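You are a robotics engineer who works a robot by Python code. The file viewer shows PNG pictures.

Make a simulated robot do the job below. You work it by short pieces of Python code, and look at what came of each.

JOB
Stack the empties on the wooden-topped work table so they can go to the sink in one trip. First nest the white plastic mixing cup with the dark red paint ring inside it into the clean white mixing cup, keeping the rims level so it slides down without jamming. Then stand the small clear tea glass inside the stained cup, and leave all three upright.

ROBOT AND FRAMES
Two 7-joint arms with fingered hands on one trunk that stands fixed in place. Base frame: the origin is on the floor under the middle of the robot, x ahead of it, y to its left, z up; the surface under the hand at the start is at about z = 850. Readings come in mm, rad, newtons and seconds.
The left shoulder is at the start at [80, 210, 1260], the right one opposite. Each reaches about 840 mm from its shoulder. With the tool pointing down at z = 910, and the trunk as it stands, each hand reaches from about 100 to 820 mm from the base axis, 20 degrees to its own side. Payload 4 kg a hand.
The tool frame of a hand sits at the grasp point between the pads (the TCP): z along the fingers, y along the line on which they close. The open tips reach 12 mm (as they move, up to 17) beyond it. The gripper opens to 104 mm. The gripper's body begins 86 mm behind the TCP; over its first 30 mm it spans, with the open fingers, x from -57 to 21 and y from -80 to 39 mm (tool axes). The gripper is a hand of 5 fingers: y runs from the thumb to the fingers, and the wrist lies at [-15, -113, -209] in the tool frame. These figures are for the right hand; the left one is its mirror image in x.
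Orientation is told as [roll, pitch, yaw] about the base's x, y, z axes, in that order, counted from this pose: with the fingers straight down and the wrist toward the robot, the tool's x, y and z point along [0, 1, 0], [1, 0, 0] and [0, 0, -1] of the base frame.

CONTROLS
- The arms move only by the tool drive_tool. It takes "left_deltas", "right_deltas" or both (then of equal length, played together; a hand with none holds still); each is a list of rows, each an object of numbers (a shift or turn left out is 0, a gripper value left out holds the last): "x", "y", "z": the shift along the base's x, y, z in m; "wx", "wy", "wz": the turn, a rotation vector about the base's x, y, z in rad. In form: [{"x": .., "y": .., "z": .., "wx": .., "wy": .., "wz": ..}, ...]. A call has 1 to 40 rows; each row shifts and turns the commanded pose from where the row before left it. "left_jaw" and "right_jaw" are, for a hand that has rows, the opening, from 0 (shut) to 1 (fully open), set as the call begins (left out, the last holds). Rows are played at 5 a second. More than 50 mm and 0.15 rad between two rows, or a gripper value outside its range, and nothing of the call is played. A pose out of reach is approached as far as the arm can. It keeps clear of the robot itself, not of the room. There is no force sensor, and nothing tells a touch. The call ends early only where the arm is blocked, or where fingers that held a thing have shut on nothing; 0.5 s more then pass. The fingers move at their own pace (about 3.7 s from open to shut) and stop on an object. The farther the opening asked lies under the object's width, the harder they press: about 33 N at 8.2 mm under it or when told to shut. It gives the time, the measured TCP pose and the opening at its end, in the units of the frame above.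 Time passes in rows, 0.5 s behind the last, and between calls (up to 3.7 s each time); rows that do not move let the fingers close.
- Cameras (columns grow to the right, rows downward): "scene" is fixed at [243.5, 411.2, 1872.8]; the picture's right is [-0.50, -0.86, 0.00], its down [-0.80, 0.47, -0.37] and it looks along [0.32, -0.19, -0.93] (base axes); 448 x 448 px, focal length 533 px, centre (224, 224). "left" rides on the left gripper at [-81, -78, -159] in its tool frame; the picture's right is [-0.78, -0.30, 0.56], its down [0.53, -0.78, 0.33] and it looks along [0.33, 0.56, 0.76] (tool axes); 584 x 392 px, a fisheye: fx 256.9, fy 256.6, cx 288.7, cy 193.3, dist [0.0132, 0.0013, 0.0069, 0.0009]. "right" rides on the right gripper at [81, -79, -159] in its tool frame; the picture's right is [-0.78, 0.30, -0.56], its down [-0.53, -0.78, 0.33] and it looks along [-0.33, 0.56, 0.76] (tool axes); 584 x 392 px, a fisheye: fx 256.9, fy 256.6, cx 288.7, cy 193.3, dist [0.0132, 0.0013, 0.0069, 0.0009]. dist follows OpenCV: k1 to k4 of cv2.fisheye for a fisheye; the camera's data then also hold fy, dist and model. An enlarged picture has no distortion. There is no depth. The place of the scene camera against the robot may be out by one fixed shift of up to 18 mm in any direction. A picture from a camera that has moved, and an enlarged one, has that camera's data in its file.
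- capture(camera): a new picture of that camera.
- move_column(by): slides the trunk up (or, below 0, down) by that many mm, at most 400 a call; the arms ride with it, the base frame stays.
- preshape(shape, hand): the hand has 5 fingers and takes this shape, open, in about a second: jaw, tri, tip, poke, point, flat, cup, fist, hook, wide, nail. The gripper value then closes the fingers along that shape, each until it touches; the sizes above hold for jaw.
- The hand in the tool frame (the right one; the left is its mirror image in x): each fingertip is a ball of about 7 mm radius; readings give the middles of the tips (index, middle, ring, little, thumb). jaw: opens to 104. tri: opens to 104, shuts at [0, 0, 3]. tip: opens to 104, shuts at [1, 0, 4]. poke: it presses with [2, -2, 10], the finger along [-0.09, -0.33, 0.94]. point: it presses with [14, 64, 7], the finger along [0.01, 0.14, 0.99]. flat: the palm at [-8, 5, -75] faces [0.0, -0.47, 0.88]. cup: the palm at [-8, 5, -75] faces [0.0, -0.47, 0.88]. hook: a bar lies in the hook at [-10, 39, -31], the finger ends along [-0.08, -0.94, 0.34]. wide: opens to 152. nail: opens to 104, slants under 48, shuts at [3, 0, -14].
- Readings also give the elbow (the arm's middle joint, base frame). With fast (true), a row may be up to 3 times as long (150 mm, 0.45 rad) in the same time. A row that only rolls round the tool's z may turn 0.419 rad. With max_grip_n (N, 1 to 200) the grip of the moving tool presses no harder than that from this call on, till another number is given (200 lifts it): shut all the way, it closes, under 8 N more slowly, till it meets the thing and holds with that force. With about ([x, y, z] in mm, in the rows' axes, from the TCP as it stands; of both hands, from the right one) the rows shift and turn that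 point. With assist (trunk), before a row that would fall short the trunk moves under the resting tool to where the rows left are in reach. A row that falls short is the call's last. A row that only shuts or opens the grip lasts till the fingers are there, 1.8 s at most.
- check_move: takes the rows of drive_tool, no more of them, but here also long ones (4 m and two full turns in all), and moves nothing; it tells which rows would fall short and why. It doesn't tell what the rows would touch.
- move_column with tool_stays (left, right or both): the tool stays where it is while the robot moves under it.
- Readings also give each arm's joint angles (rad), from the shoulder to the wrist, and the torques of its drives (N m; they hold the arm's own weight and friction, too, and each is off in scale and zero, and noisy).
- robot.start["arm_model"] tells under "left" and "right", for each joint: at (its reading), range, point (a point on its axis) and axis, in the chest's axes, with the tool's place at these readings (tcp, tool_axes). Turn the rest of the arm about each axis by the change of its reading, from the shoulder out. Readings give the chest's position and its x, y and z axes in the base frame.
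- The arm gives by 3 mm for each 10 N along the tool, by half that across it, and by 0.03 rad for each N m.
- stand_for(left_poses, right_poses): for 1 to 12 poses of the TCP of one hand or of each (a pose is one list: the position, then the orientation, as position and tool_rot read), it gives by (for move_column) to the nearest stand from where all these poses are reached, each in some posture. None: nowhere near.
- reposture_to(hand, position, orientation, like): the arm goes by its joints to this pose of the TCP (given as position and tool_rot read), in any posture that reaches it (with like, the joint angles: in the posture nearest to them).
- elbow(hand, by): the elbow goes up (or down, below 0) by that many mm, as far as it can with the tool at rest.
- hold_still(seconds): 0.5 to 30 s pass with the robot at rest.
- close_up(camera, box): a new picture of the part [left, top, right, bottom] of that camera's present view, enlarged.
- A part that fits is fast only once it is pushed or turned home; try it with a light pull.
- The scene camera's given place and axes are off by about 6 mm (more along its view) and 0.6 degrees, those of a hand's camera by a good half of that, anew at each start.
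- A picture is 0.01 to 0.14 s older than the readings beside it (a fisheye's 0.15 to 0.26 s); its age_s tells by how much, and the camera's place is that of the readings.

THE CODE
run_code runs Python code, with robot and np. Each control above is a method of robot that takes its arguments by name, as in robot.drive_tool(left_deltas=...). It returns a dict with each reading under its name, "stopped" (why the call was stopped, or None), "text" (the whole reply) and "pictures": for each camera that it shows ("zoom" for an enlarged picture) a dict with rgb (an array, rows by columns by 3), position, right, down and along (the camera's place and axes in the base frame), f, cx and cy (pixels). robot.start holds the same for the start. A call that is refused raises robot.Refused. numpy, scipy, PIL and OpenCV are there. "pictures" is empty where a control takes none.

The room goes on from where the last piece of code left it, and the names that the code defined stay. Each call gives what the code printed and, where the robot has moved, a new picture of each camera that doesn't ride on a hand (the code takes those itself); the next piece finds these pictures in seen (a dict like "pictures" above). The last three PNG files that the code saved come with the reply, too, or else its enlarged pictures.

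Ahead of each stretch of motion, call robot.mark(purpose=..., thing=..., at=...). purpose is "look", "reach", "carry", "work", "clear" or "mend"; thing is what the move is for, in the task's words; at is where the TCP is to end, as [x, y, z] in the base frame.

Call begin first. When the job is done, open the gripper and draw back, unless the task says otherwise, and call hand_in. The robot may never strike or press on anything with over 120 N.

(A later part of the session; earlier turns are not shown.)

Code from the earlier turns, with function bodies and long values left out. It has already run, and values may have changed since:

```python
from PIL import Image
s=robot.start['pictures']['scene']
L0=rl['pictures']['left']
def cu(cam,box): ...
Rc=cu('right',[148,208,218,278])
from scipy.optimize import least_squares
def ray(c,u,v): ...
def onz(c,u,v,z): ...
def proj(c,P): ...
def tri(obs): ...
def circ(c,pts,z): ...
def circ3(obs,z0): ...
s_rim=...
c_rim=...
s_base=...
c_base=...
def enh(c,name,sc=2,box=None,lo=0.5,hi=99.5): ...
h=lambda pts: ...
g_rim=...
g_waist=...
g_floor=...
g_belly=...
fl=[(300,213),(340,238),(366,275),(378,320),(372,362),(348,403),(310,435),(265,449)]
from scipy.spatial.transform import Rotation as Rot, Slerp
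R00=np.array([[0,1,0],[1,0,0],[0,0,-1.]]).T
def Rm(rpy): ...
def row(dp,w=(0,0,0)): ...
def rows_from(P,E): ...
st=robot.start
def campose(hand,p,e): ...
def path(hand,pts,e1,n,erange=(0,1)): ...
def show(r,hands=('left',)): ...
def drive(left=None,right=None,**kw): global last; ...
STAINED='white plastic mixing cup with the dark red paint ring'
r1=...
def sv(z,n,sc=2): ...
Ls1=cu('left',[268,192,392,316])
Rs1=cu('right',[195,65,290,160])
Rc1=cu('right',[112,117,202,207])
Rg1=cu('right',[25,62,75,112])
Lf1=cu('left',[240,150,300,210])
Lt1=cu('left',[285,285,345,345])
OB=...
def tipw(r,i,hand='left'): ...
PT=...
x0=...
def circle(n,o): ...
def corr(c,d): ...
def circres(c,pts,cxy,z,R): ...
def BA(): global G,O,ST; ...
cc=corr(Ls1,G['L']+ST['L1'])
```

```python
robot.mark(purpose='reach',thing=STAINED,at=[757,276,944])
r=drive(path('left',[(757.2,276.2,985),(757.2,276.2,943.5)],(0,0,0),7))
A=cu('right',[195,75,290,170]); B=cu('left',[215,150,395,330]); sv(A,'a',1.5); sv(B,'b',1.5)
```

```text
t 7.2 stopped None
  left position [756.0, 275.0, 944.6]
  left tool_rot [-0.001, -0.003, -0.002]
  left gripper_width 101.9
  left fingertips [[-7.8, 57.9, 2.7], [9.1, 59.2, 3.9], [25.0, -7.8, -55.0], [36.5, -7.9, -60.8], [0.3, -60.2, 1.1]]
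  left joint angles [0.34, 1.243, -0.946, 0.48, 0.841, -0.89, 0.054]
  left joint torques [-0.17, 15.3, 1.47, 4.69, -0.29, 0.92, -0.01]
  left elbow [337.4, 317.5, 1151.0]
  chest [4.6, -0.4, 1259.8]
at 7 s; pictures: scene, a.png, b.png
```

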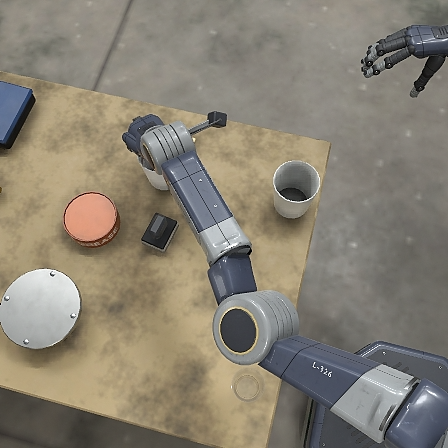

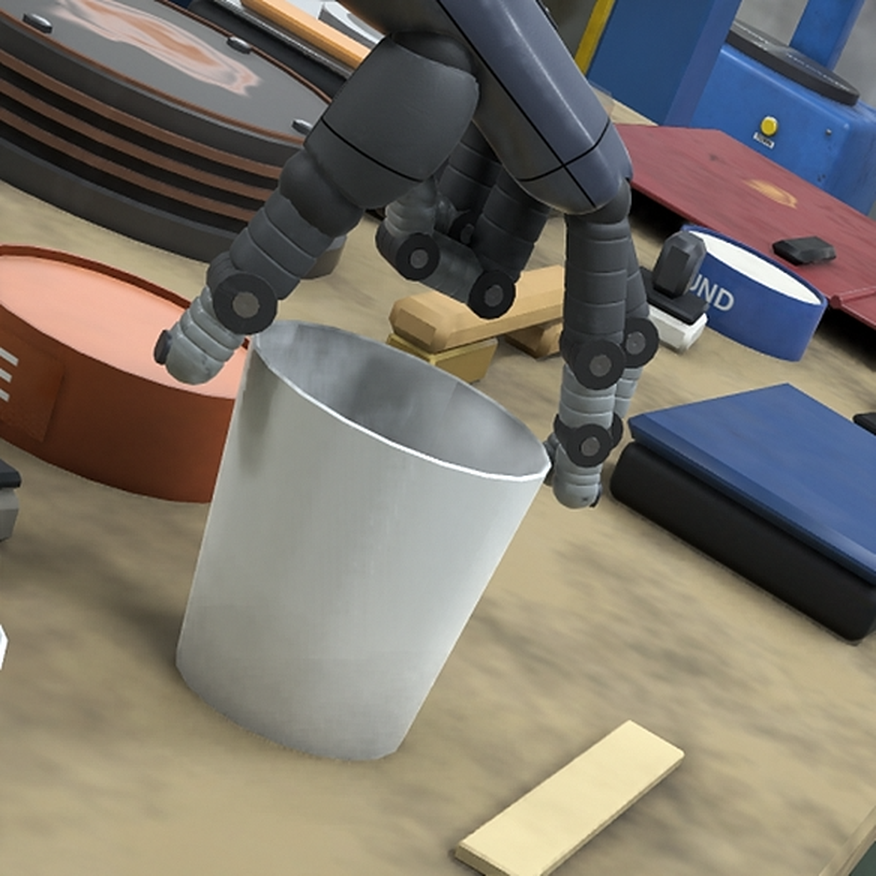

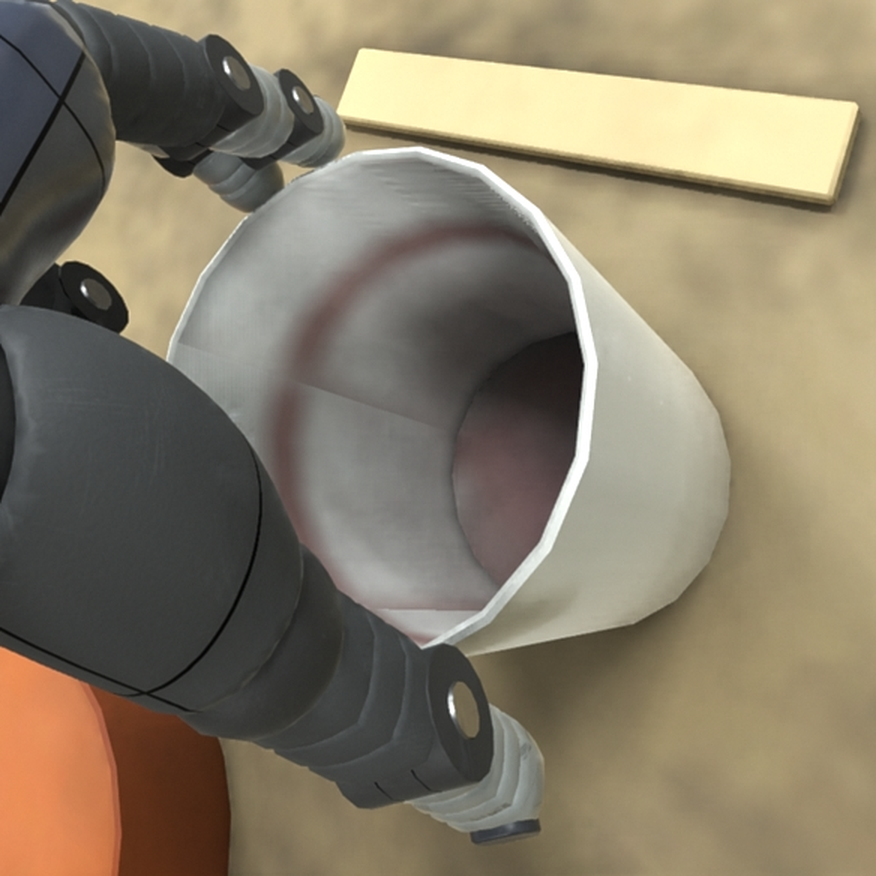

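```python
A_open,B_open,r_open=A,B,r
r=robot.drive_tool(left_deltas=[{}],left_jaw=0.0,max_grip_n=9); show(r)
A=cu('right',[195,75,290,170]); B=cu('left',[215,150,395,330]); sv(A,'a',1.5); sv(B,'b',1.5)
```

```text
t 8.9 stopped None
  left position [756.2, 275.3, 945.1]
  left tool_rot [-0.001, -0.003, -0.002]
  left gripper_width 84.5
  left fingertips [[-9.0, 47.6, 4.4], [8.2, 47.2, 4.4], [25.4, -7.7, -59.9], [36.6, -7.7, -66.0], [0.0, -49.8, 3.5]]
  left joint angles [0.34, 1.243, -0.946, 0.48, 0.841, -0.89, 0.056]
  left joint torques [-0.49, 15.74, 1.57, 4.3, -0.13, 0.83, -0.08]
  left elbow [337.4, 317.5, 1151.0]
  chest [4.5, -0.3, 1259.8]
at 9 s; pictures: scene, a.png, b.png
```

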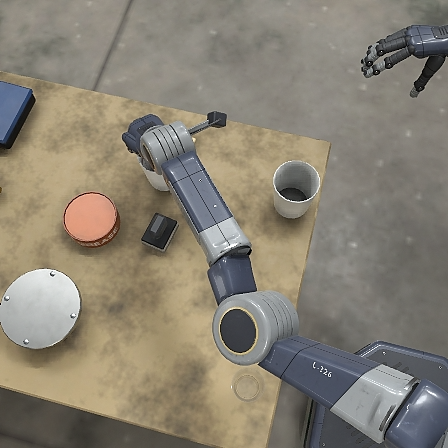

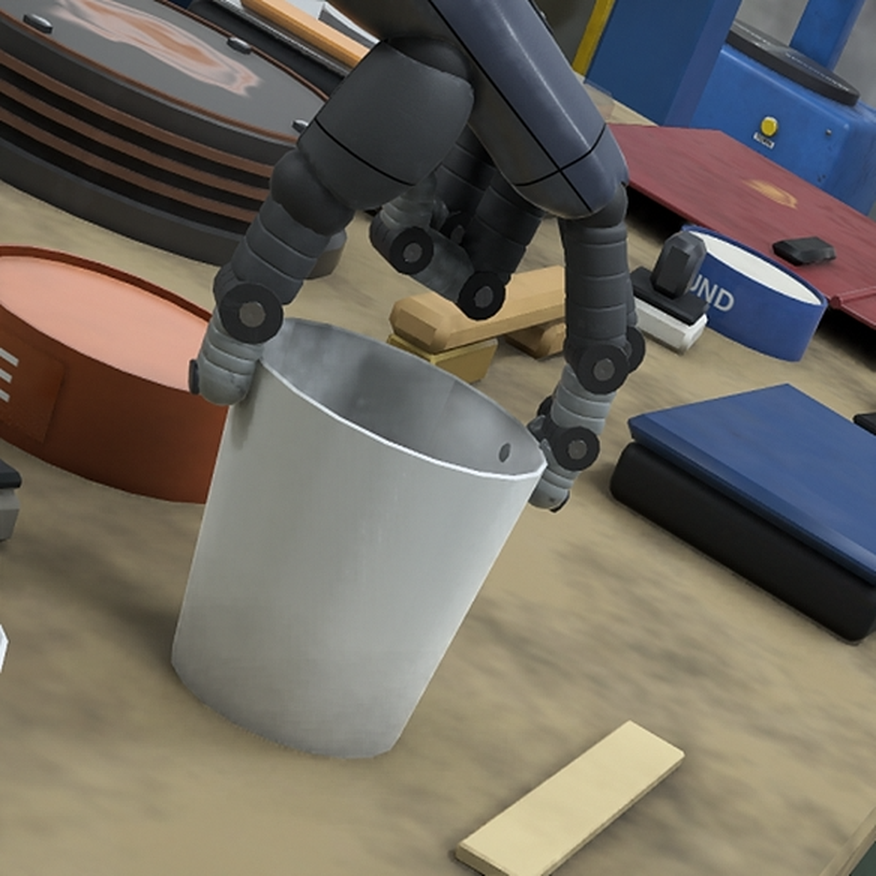

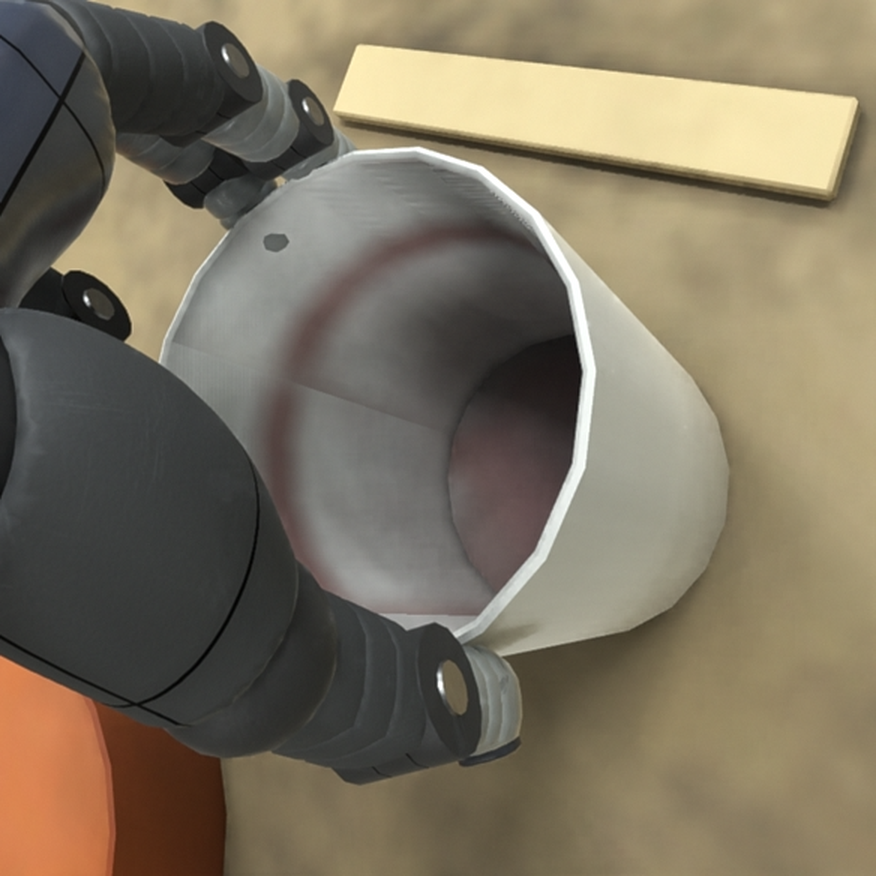

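```python
A_cl,B_cl,r_cl=A,B,r
def phase(c,pts,cxy,z):
    Q=np.array([onz(c,u,v,z)[:2] for u,v in pts])-cxy; a=np.arctan2(Q[:,1],Q[:,0]); m=np.exp(20j*a).mean(); return np.angle(m)/20,abs(m)
ps=phase(corr(Ls1,G['L']+ST['L1']),[o for o in OB if o[1]=='L1' and o[3]=='s_rim'][0][4],(O['sx'],O['sy']),950.5)
pc=phase(corr(Rc,G['R']+ST['R0']),c_rim['R'][1],(O['cx'],O['cy']),950.3)
print(ps,pc); dy=(pc[0]-ps[0])%(np.pi/10)-np.pi/10; print('yaw',dy)
a=path('left',[(757,276,1020),(690,205,1082),(585,98,1078),(568.8,80.7,1056)],(0,0,dy),16)
t=robot.check_move(left_deltas=rows_from(*a))['text']; print(t); print(a[0].round())
if t.startswith('every row'):
    robot.mark(purpose='carry',thing=STAINED,at=[569,81,1056])
    r=drive(a); r2=r
    A2=cu('right',[100,45,260,205]); B2=cu('left',[235,165,385,315]); sv(A2,'a',2); sv(B2,'b',2)
```

```text
(np.float64(-0.08413807788164446), np.float64(0.9959662598751149)) (np.float64(-0.10447696701377122), np.float64(0.9889537883373797))
yaw -0.02033888913212678
every row is in reach
left fingertips at the last pose, as now bent (base frame): [[616.0, 70.0, 1053.0], [615.0, 88.0, 1053.0], [561.0, 105.0, 1117.0], [560.0, 116.0, 1123.0], [518.0, 81.0, 1054.0]]
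[[ 757.  276.  944.]
 [ 757.  276.  947.]
 [ 757.  276.  957.]
 [ 756.  275.  973.]
 [ 752.  271.  995.]
 [ 745.  263. 1020.]
 [ 731.  249. 1043.]
 [ 712.  228. 1060.]
 [ 689.  205. 1072.]
 [ 665.  180. 1079.]
 [ 642.  156. 1080.]
 [ 621.  134. 1079.]
 [ 602.  115. 1075.]
 [ 587.  100. 1070.]
 [ 576.   89. 1064.]
 [ 571.   83. 1058.]
 [ 569.   81. 1056.]]
t 11.2 stopped stopped in row 10 (left hand): the held thing left the tool; the commanded pose is now the measured one
  left position [656.5, 171.3, 1081.0]
  left tool_rot [0.003, -0.008, -0.007]
  left gripper_width 61.3
  left fingertips [[-9.2, 38.9, 3.8], [9.0, 36.7, 4.6], [24.1, -6.8, -57.5], [35.8, -8.0, -63.7], [0.1, -39.5, 3.7]]
  left joint angles [0.483, 1.279, -1.028, 1.274, 0.737, -1.415, 0.555]
  left joint torques [-0.5, 13.46, 3.84, 2.62, -0.57, 0.62, -0.03]
  left elbow [325.6, 356.3, 1164.1]
  chest [2.6, -0.2, 1261.4]
t: 11.2
left_position: [656.5, 171.3, 1081.0]
left_tool_rot: [0.003, -0.008, -0.007]
left_gripper_width: 61.3
left_shape: tri
left_fingertips: [[-9.2, 38.9, 3.8], [9.0, 36.7, 4.6], [24.1, -6.8, -57.5], [35.8, -8.0, -63.7], [0.1, -39.5, 3.7]]
left_joint angles: [0.483, 1.279, -1.028, 1.274, 0.737, -1.415, 0.555]
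left_joint torques: [-0.5, 13.46, 3.84, 2.62, -0.57, 0.62, -0.03]
left_elbow: [325.6, 356.3, 1164.1]
right_position: [627.0, -172.5, 1010.7]
right_tool_rot: [0.255, -0.499, 0.942]
right_gripper_width: 103.5
right_shape: jaw
right_fingertips: [[5.5, 58.6, 2.9], [-10.6, 58.8, 4.3], [-27.3, 58.9, 0.5], [-42.5, 57.3, -18.7], [-0.3, -59.4, 1.7]]
right_joint angles: [-0.047, 1.042, 0.951, 0.878, 0.394, -1.799, -1.36]
right_joint torques: [1.43, 16.38, -2.23, 5.37, 1.42, -0.08, 0.15]
right_elbow: [332.1, -184.2, 1100.4]
left joints allow a turn about the tool's z of: [1.571, -1.745]
trunk travel left (down, up): [-636.0, 204.0]
chest position: [2.6, -0.2, 1261.4]
chest axes: [[1.0, 0.0, -0.0032], [0.0, 1.0, 0.0002], [0.0032, -0.0002, 1.0]]
stopped in row 10 (left hand): the held thing left the tool; the commanded pose is now the measured one
at 11 s; pictures: scene, a.png, b.png
```

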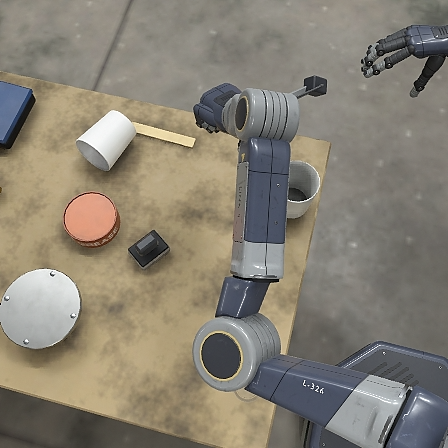

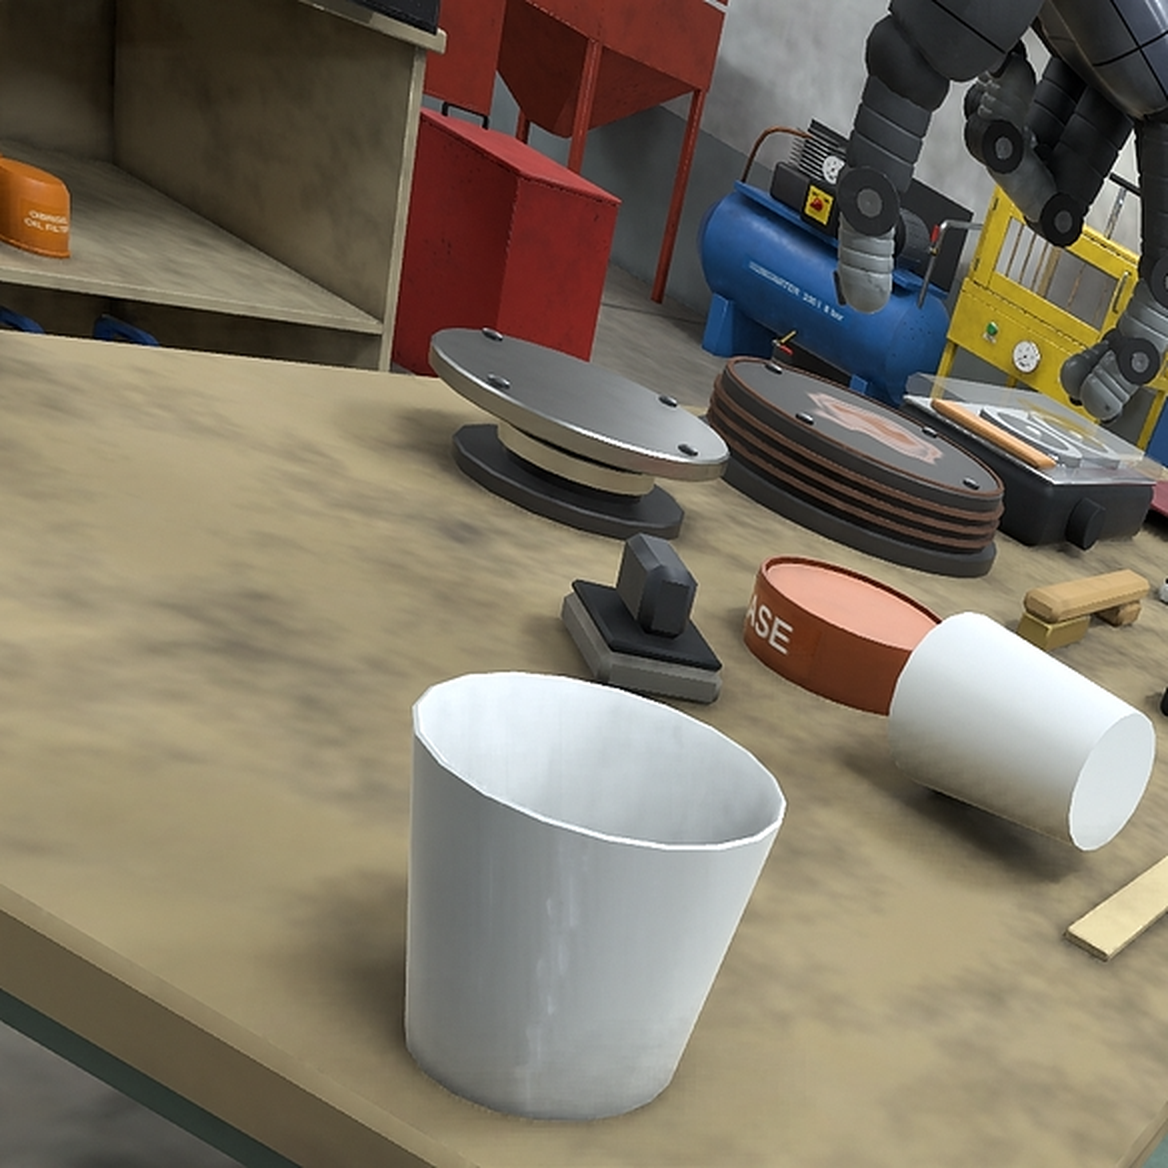

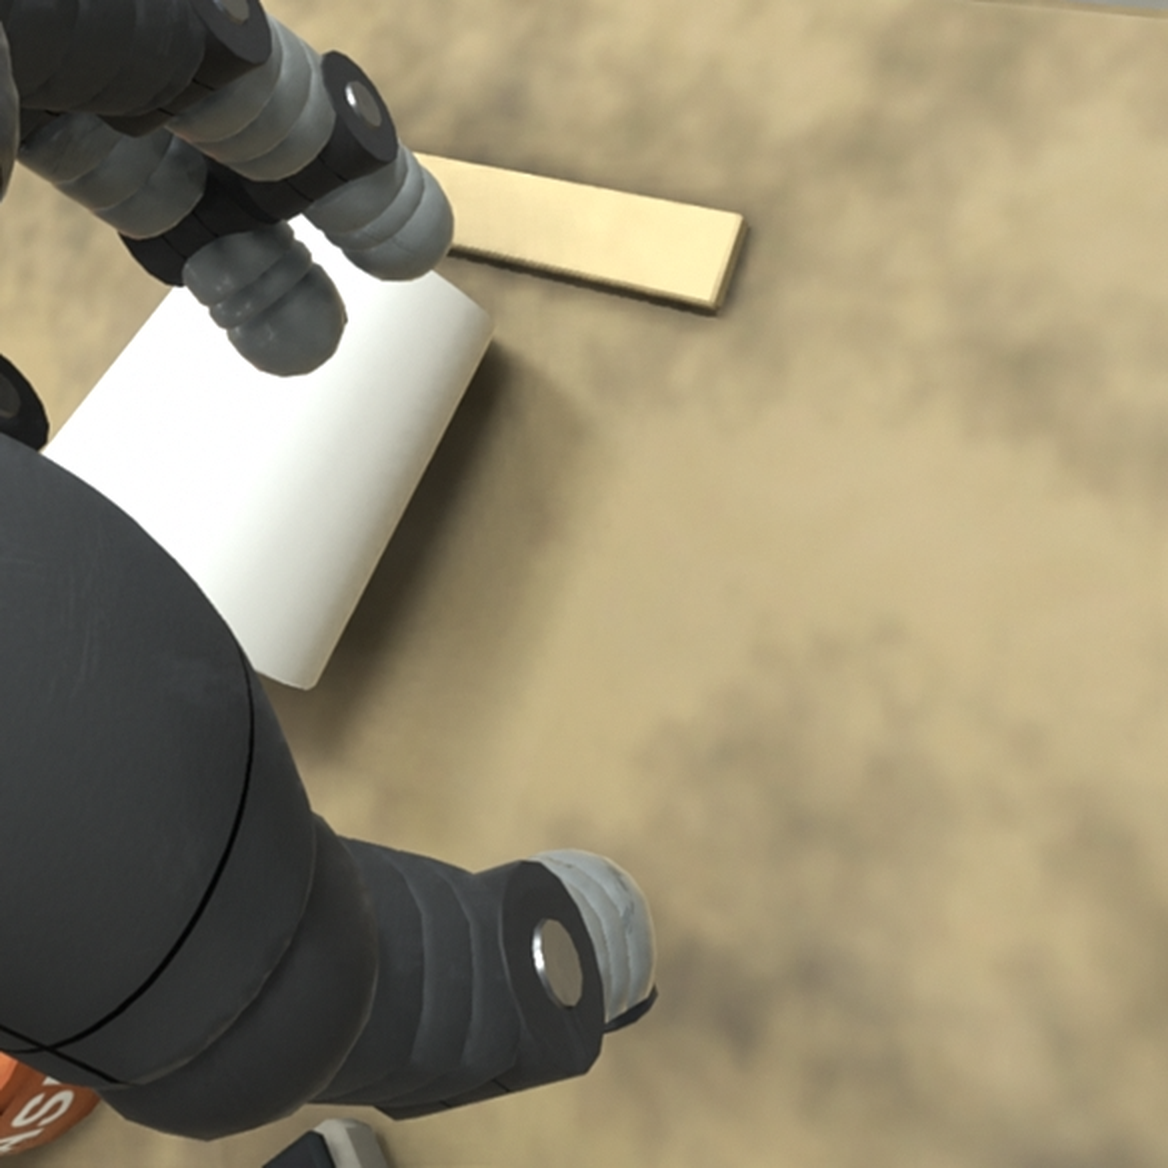

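```python
r=robot.capture(camera='scene'); S3=r['pictures']['scene']; print(r['text'])
L3=robot.capture(camera='left')['pictures']['left']; R3=robot.capture(camera='right')['pictures']['right']
sv(S3,'a');sv(L3,'b');sv(R3,'c')
```

```text
taken
at 13 s; pictures: a.png, b.png, c.png
```

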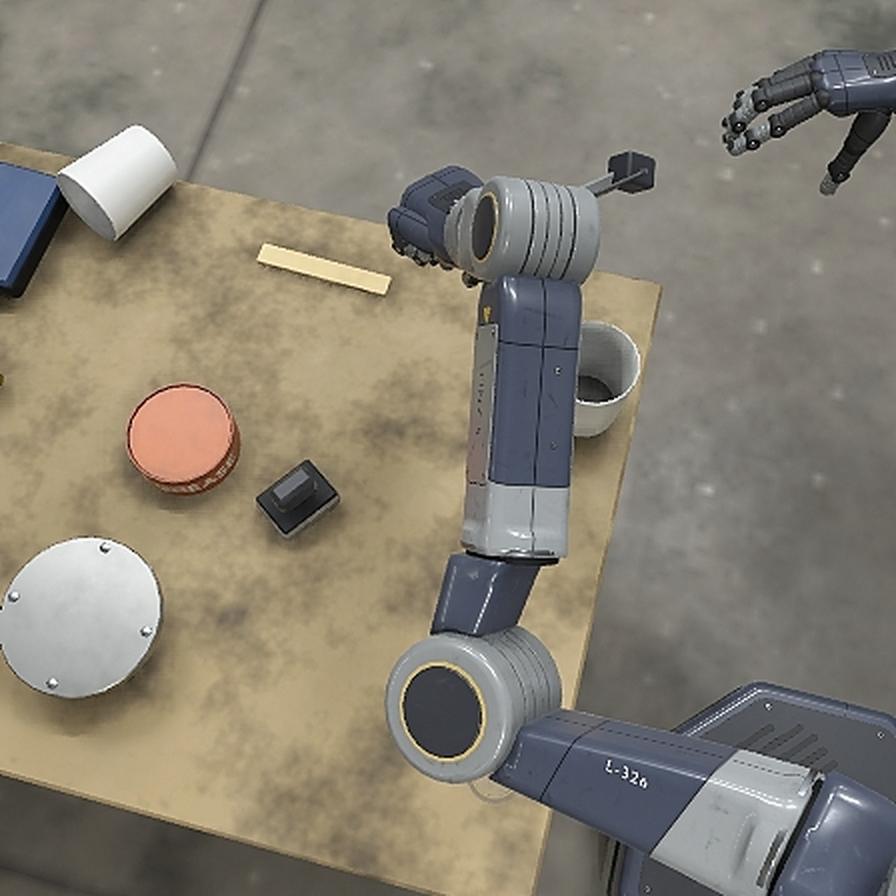

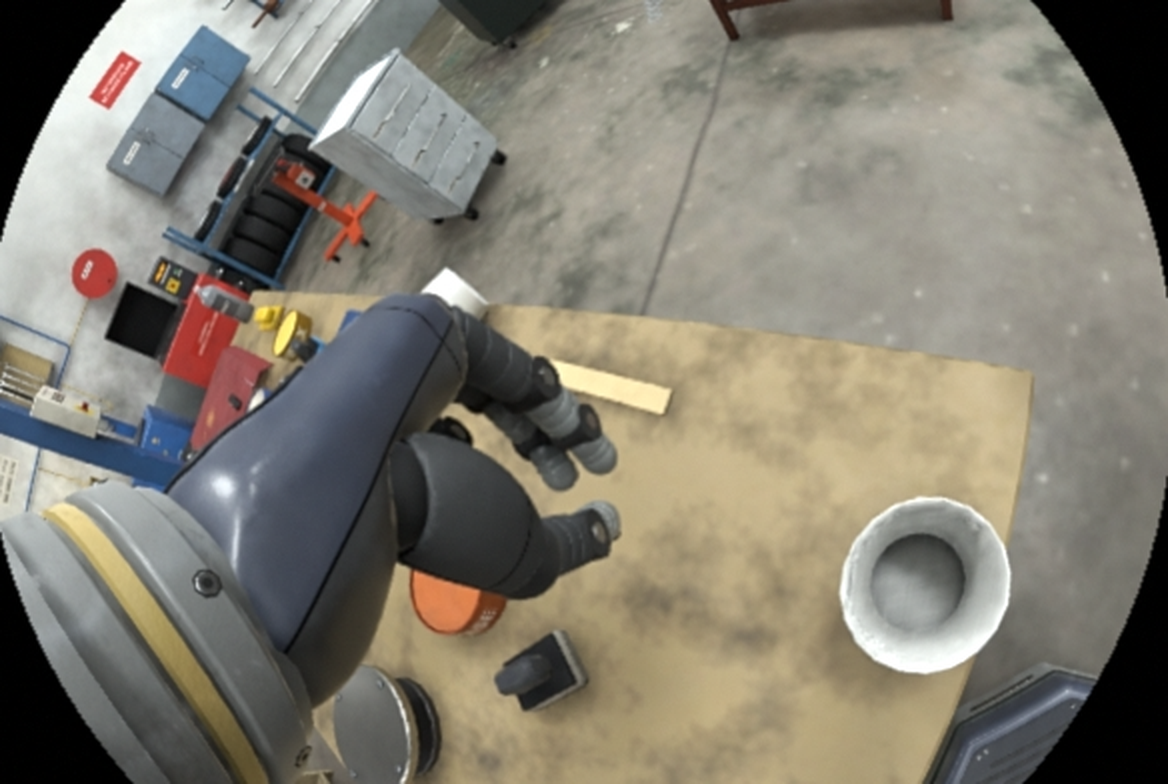

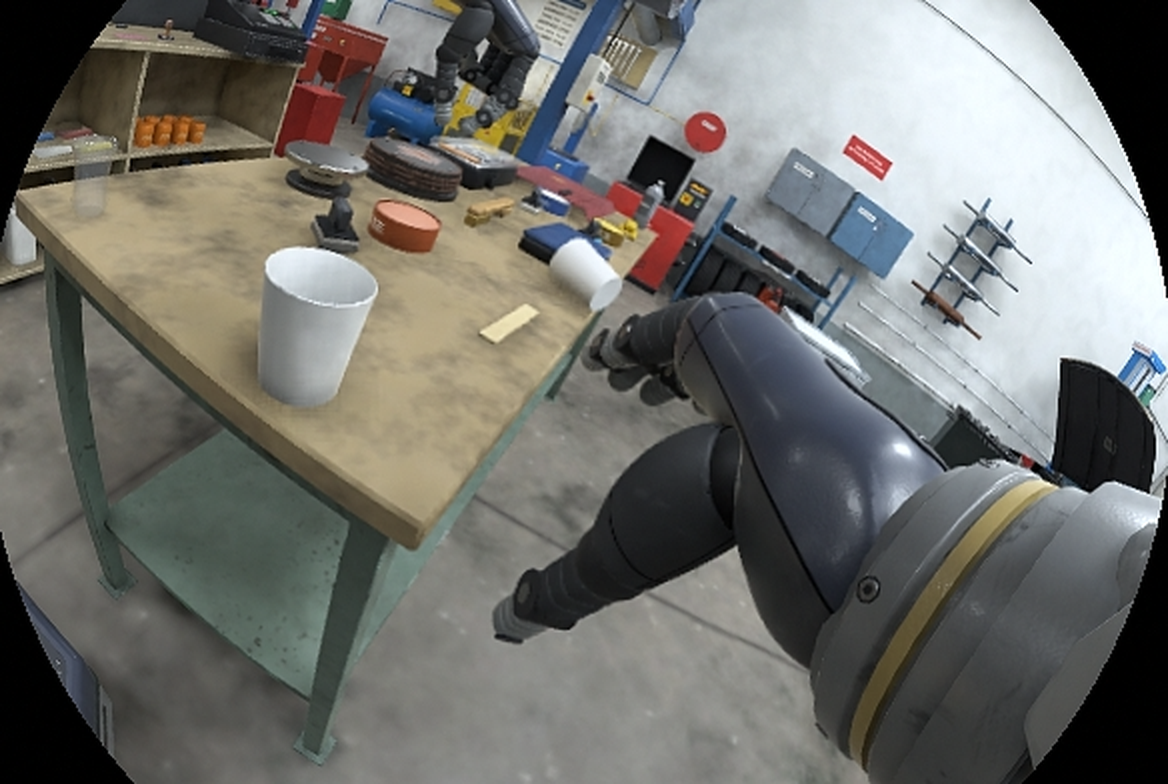

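```python
r=robot.capture(camera='scene'); S4=r['pictures']['scene']; print(r['text'])
Sz=cu('scene',[10,50,110,150]); Rz=cu('right',[255,105,320,170])
sv(S4,'a');sv(Sz,'b');sv(Rz,'c')
```

```text
taken
at 13 s; pictures: a.png, b.png, c.png
```

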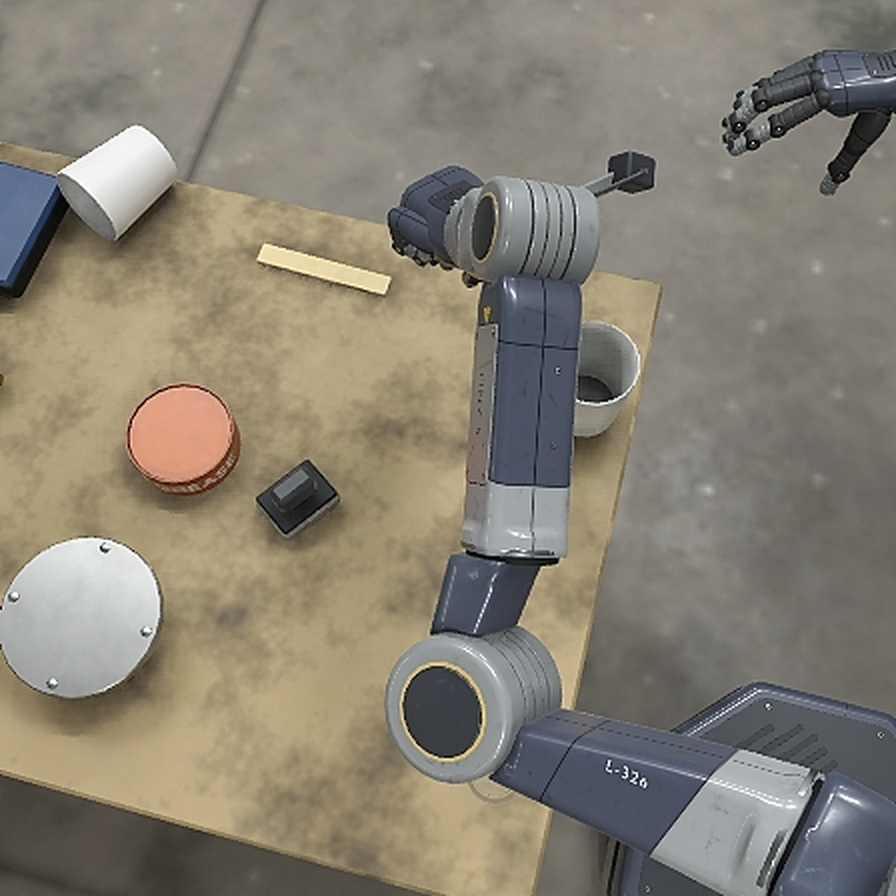

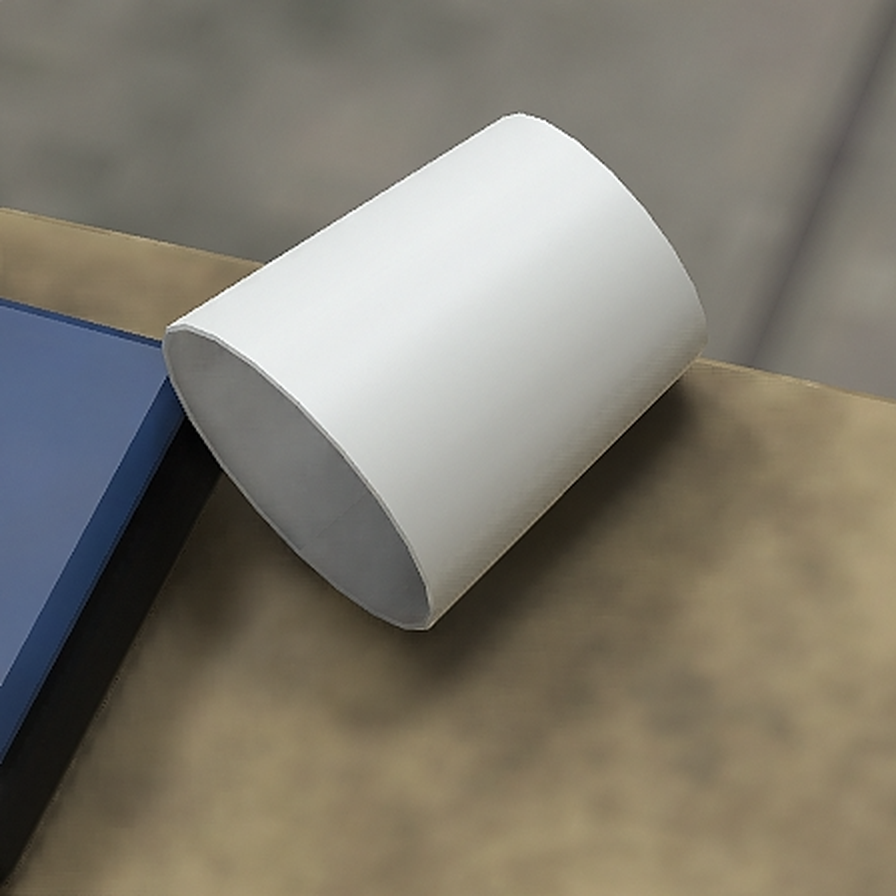

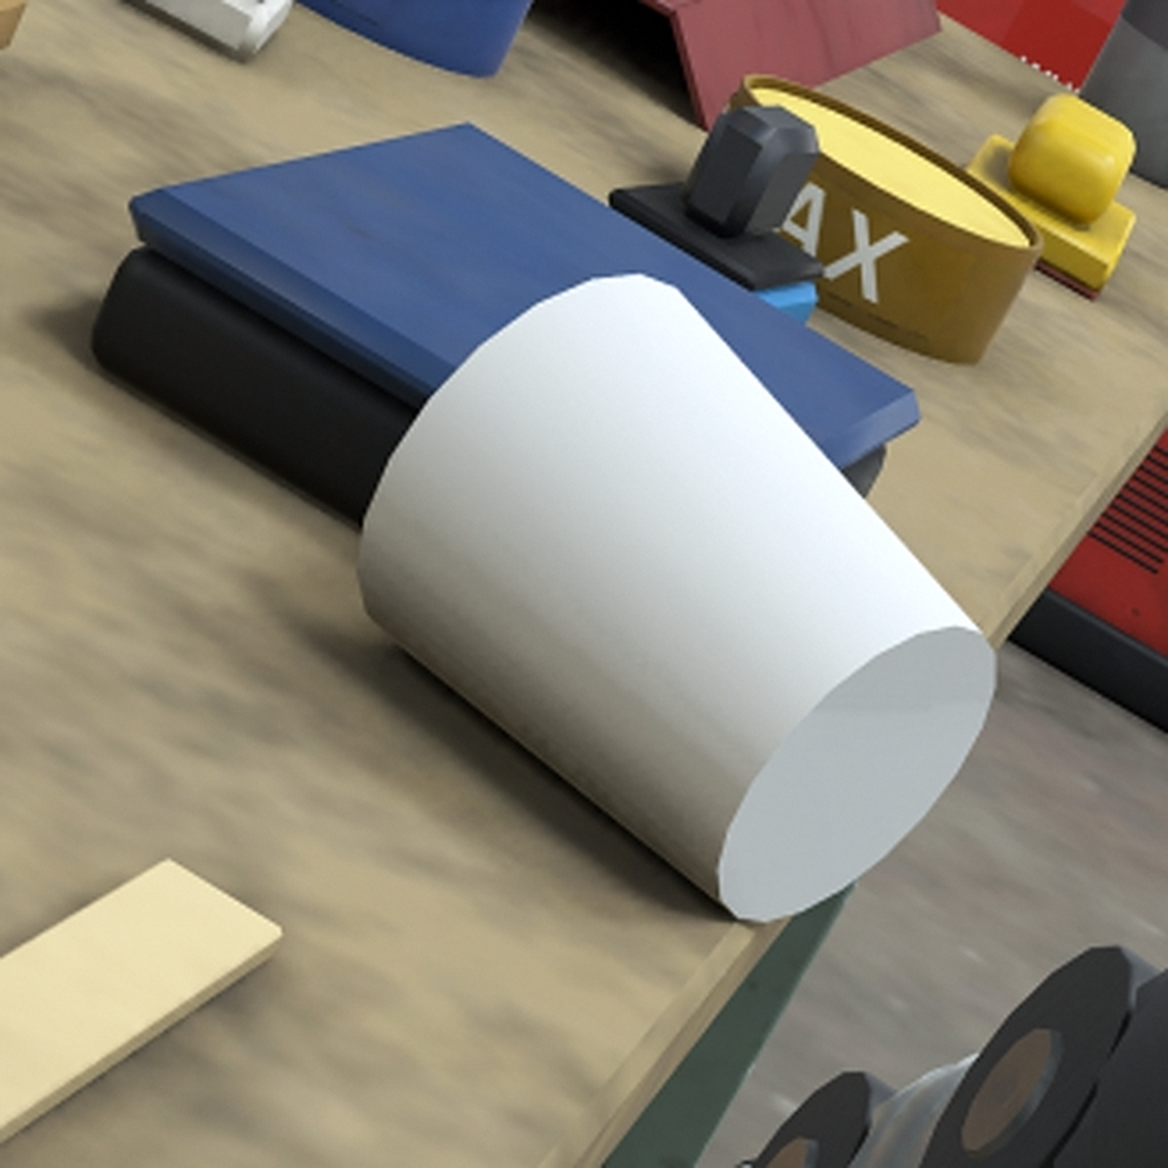

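```python
def cS(c): return corr(c,G['S'])
def cR(c): return corr(c,G['R']+ST['R1'])
def cL(c): return corr(c,G['L'])
def cres3(c,pts,C,n,R):
    D=np.array([ray(c,u,v) for u,v in pts]); t=np.linspace(0,2*np.pi,1440,endpoint=False)
    e1=np.cross(n,[0.1,0.2,0.97]);e1/=np.linalg.norm(e1);e2=np.cross(n,e1)
    X=C+R*(np.outer(np.cos(t),e1)+np.outer(np.sin(t),e2))-c['position']; T=-np.outer(np.sin(t),e1)+np.outer(np.cos(t),e2)
    out=[]
    for d in D:
        i=np.argmin(np.linalg.norm(np.cross(X,d),axis=1)); N=np.cross(d,T[i]); out.append(X[i]@N/np.linalg.norm(N))
    return np.array(out)
def fitcup(obs,C0,n0):
    def f(p):
        n=p[3:]/np.linalg.norm(p[3:])
        return np.r_[np.concatenate([cres3(c,pts,p[:3]-(0 if k=='rim' else 99.5)*n,n,44.7 if k=='rim' else 35.9) for c,k,pts in obs]),np.linalg.norm(p[3:])-1]
    o=least_squares(f,np.r_[C0,n0],x_scale=[1,1,1,.01,.01,.01]); return o.x[:3],o.x[3:]/np.linalg.norm(o.x[3:]),o.fun.std()
ob=[(cS(Sz),'rim',h([(168,327),(163,345),(170,375),(190,422),(225,472),(265,520),(310,565),(355,602),(392,624),(418,631),(432,622),(430,590),(410,543),(378,490),(340,440),(295,397),(245,356),(195,326)])),
(cS(Sz),'base',h([(520,113),(545,121),(580,141),(620,180),(660,228),(690,275),(706,318)])),
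(cR(Rz),'rim',h([(368,612),(358,575),(365,520),(390,460),(430,396),(480,342),(535,302),(590,279),(640,274),(678,288)])),
(cR(Rz),'base',h([(718,885),(724,842),(750,790),(785,738),(830,690),(880,652),(925,631),(962,626),(988,640),(997,670),(990,715),(965,765),(930,818),(880,868),(830,902),(780,920),(740,918)]))]
Cr,ax,e=fitcup(ob,[915,440,896],[-0.2,0.95,0.09]); print('rim centre',Cr.round(1),'axis',ax.round(3),'base',(Cr-99.5*ax).round(1),e)
S=cS(S4)
print('far edge',[onz(S,u/2,v/2,851).round() for u,v in ((0,143),(176,181),(660,284))],'right edge',onz(S,266,447,851).round(),'near',onz(S,0,387,851).round())
P,e=tri([(S,7,146.5),(cR(Rz),67,120)]);print('blue near corner',P.round(),e)
P,e=tri([(cS(s),33,89.5),(cR(Rz),457,195)]);print('blue far corner?',P.round(),e)
print('blue',[onz(cS(s),u/2,v/2,885).round() for u,v in ((66,179),(10,292),(0,163))])
print('blue L0',[onz(cL(L0),u/2,v/2,885).round() for u,v in ((581,190),(550,262),(468,257),(497,194))])
print('grease',circ(S,h([(126,435),(181,383),(236,435),(181,487)]),890))
print('stick',[onz(S,u/2,v/2,855).round() for u,v in ((263,243),(257,260),(386,294),(392,276))], 'was',[onz(S,u/2,v/2,855).round() for u,v in ((262,248),(256,265),(386,294),(392,276))])
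print('block was',[onz(S,u/2,v/2,868).round() for u,v in ((313,426),(357,445),(326,500),(286,478))],'now',[onz(S,u/2,v/2,868).round() for u,v in ((309,459),(340,493),(286,535),(256,499))])
AM=robot.start['arm_model']
CH0=np.array(st['chest position']); CHA=np.array(st['chest axes']).T
def fk(q,hand='left',dz=0,full=False):
    m=AM[hand]; Rr=np.eye(3); t=np.zeros(3); pts=[];axs=[]
    for i in range(7):
        p=np.array(m['point'][i]);a=np.array(m['axis'][i]);a=a/np.linalg.norm(a)
        pts.append(Rr@p+t);axs.append(Rr@a)
        th=q[i]-m['at'][i];K=np.array([[0,-a[2],a[1]],[a[2],0,-a[0]],[-a[1],a[0],0]]);Ri=np.eye(3)+np.sin(th)*K+(1-np.cos(th))*K@K
        t=t+Rr@(p-Ri@p);Rr=Rr@Ri
    o=CH0+[0,0,dz]; P=o+CHA@(Rr@np.array(m['tcp'])+t); A=CHA@Rr@np.array(m['tool_axes']).T
    return (P,A,o+np.array(pts)@CHA.T,np.array(axs)@CHA.T) if full else (P,A)
for rr_ in (st,r1,r2):
    P,A,pts,axs=fk(rr_['left_joint angles'],full=True); print(P.round(1),rr_['left_position'])
print(pts.round(),np.linalg.norm(np.diff(pts,axis=0),axis=1).round(1)); print('wrist in tool',(A.T@(pts[5]-P)).round(1),(A.T@axs[6]).round(3))
print('horizontal distance shoulder to rim centre',np.linalg.norm((Cr-pts[1])[:2]))
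```

```text
rim centre [1022.4  427.5  894.9] axis [-0.346  0.934  0.089] base [1056.8  334.6  886.1] 0.4411872156222647
far edge [array([1191.,  480.,  851.]), array([1038.,  326.,  851.]), array([646., -71., 851.])] right edge [197. 374. 851.] near [528. 740. 851.]
blue near corner [979. 536. 879.] [3.6, 3.6]
blue far corner? [1071.  422.  925.] [24.5, 24.5]
blue [array([1076.,  433.,  885.]), array([973., 540., 885.]), array([1133.,  488.,  885.])]
blue L0 [array([1075.,  432.,  885.]), array([975., 533., 885.]), array([1138.,  682.,  885.]), array([1243.,  580.,  885.])]
grease (array([731. , 452.5,  55.4]), 0.7)
stick [array([911., 278., 855.]), array([894., 294., 855.]), array([785., 192., 855.]), array([801., 176., 855.])] was [array([905., 282., 855.]), array([889., 297., 855.]), array([785., 192., 855.]), array([801., 176., 855.])]
block was [array([682., 334., 868.]), array([641., 305., 868.]), array([605., 360., 868.]), array([645., 383., 868.])] now [array([652., 354., 868.]), array([604., 344., 868.]), array([593., 410., 868.]), array([641., 419., 868.])]
[ 439.6  415.1 1253.5] [442.3, 417.1, 1251.3]
[ 752.4  270.4 1008.8] [755.8, 270.0, 1006.7]
[ 652.8  170.8 1081.5] [656.5, 171.3, 1081.0]
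[[  80.  210. 1331.]
 [  80.  210. 1261.]
 [ 156.  250. 1235.]
 [ 324.  357. 1164.]
 [ 383.  294. 1210.]
 [ 537.  186. 1289.]
 [ 580.  186. 1234.]] [ 70.   90.  210.9  98.1 203.9  70. ]
wrist in tool [  15.  -113.5 -209.2] [ 0.    -0.602 -0.799]
horizontal distance shoulder to rim centre 967.2183465019737
at 13 s; pictures: none, as the robot has not moved
```

```python
for q4 in (0.035,0.1,0.15,0.2,0.25,0.3,0.4):
    q=list(r1['left_joint angles']);q[3]=q4;P,A,pts,axs=fk(q,full=True);print(q4,np.linalg.norm(pts[5]-pts[1]).round(1))
def eul(A): return Rot.from_matrix(A@R00.T).as_euler('xyz')
def ik(P,A,q0,hand='left',dz=0,w=0.02):
    rg=np.array(AM[hand]['range']);q0=np.clip(q0,rg[:,0]+1e-3,rg[:,1]-1e-3)
    def f(q):
        p,a=fk(q,hand,dz);return np.r_[(p-P),200*Rot.from_matrix(a@A.T).as_rotvec(),w*(q-q0)]
    o=least_squares(f,q0,bounds=(rg[:,0],rg[:,1]),max_nfev=80);return o.x,float(np.linalg.norm(o.fun[:6]))
SH=np.array([80,210.])
hd=np.arctan2(412-210,1028-80)
for D in (940,950,955,960,965,970,975,980):
    e=(0,-(np.pi/2-np.radians(23)),hd);A=Rm(e);tip=np.r_[SH+D*np.array([np.cos(hd),np.sin(hd)]),938];P=tip-146*A[:,2]
    r=robot.stand_for(left_poses=[[*P.round(1).tolist(),*map(float,e)]]);print(D,P.round(),r['text'][:200])
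St=cu('scene',[120,100,200,180]);Lt=cu('left',[265,160,345,240]);Rt=cu('right',[232,140,276,184]);sv(St,'a');sv(Lt,'b');sv(Rt,'c')
```

```text
0.035 599.2
0.1 597.2
0.15 595.3
0.2 593.0
0.25 590.3
0.3 587.2
0.4 580.1
940 [868. 378. 995.] by: -300.0
950 [878. 380. 995.] by: None
955 [883. 381. 995.] by: None
960 [887. 382. 995.] by: None
965 [892. 383. 995.] by: None
970 [897. 384. 995.] by: None
975 [902. 385. 995.] by: None
980 [907. 386. 995.] by: None
at 13 s; pictures: scene, a.png, b.png, c.png
```

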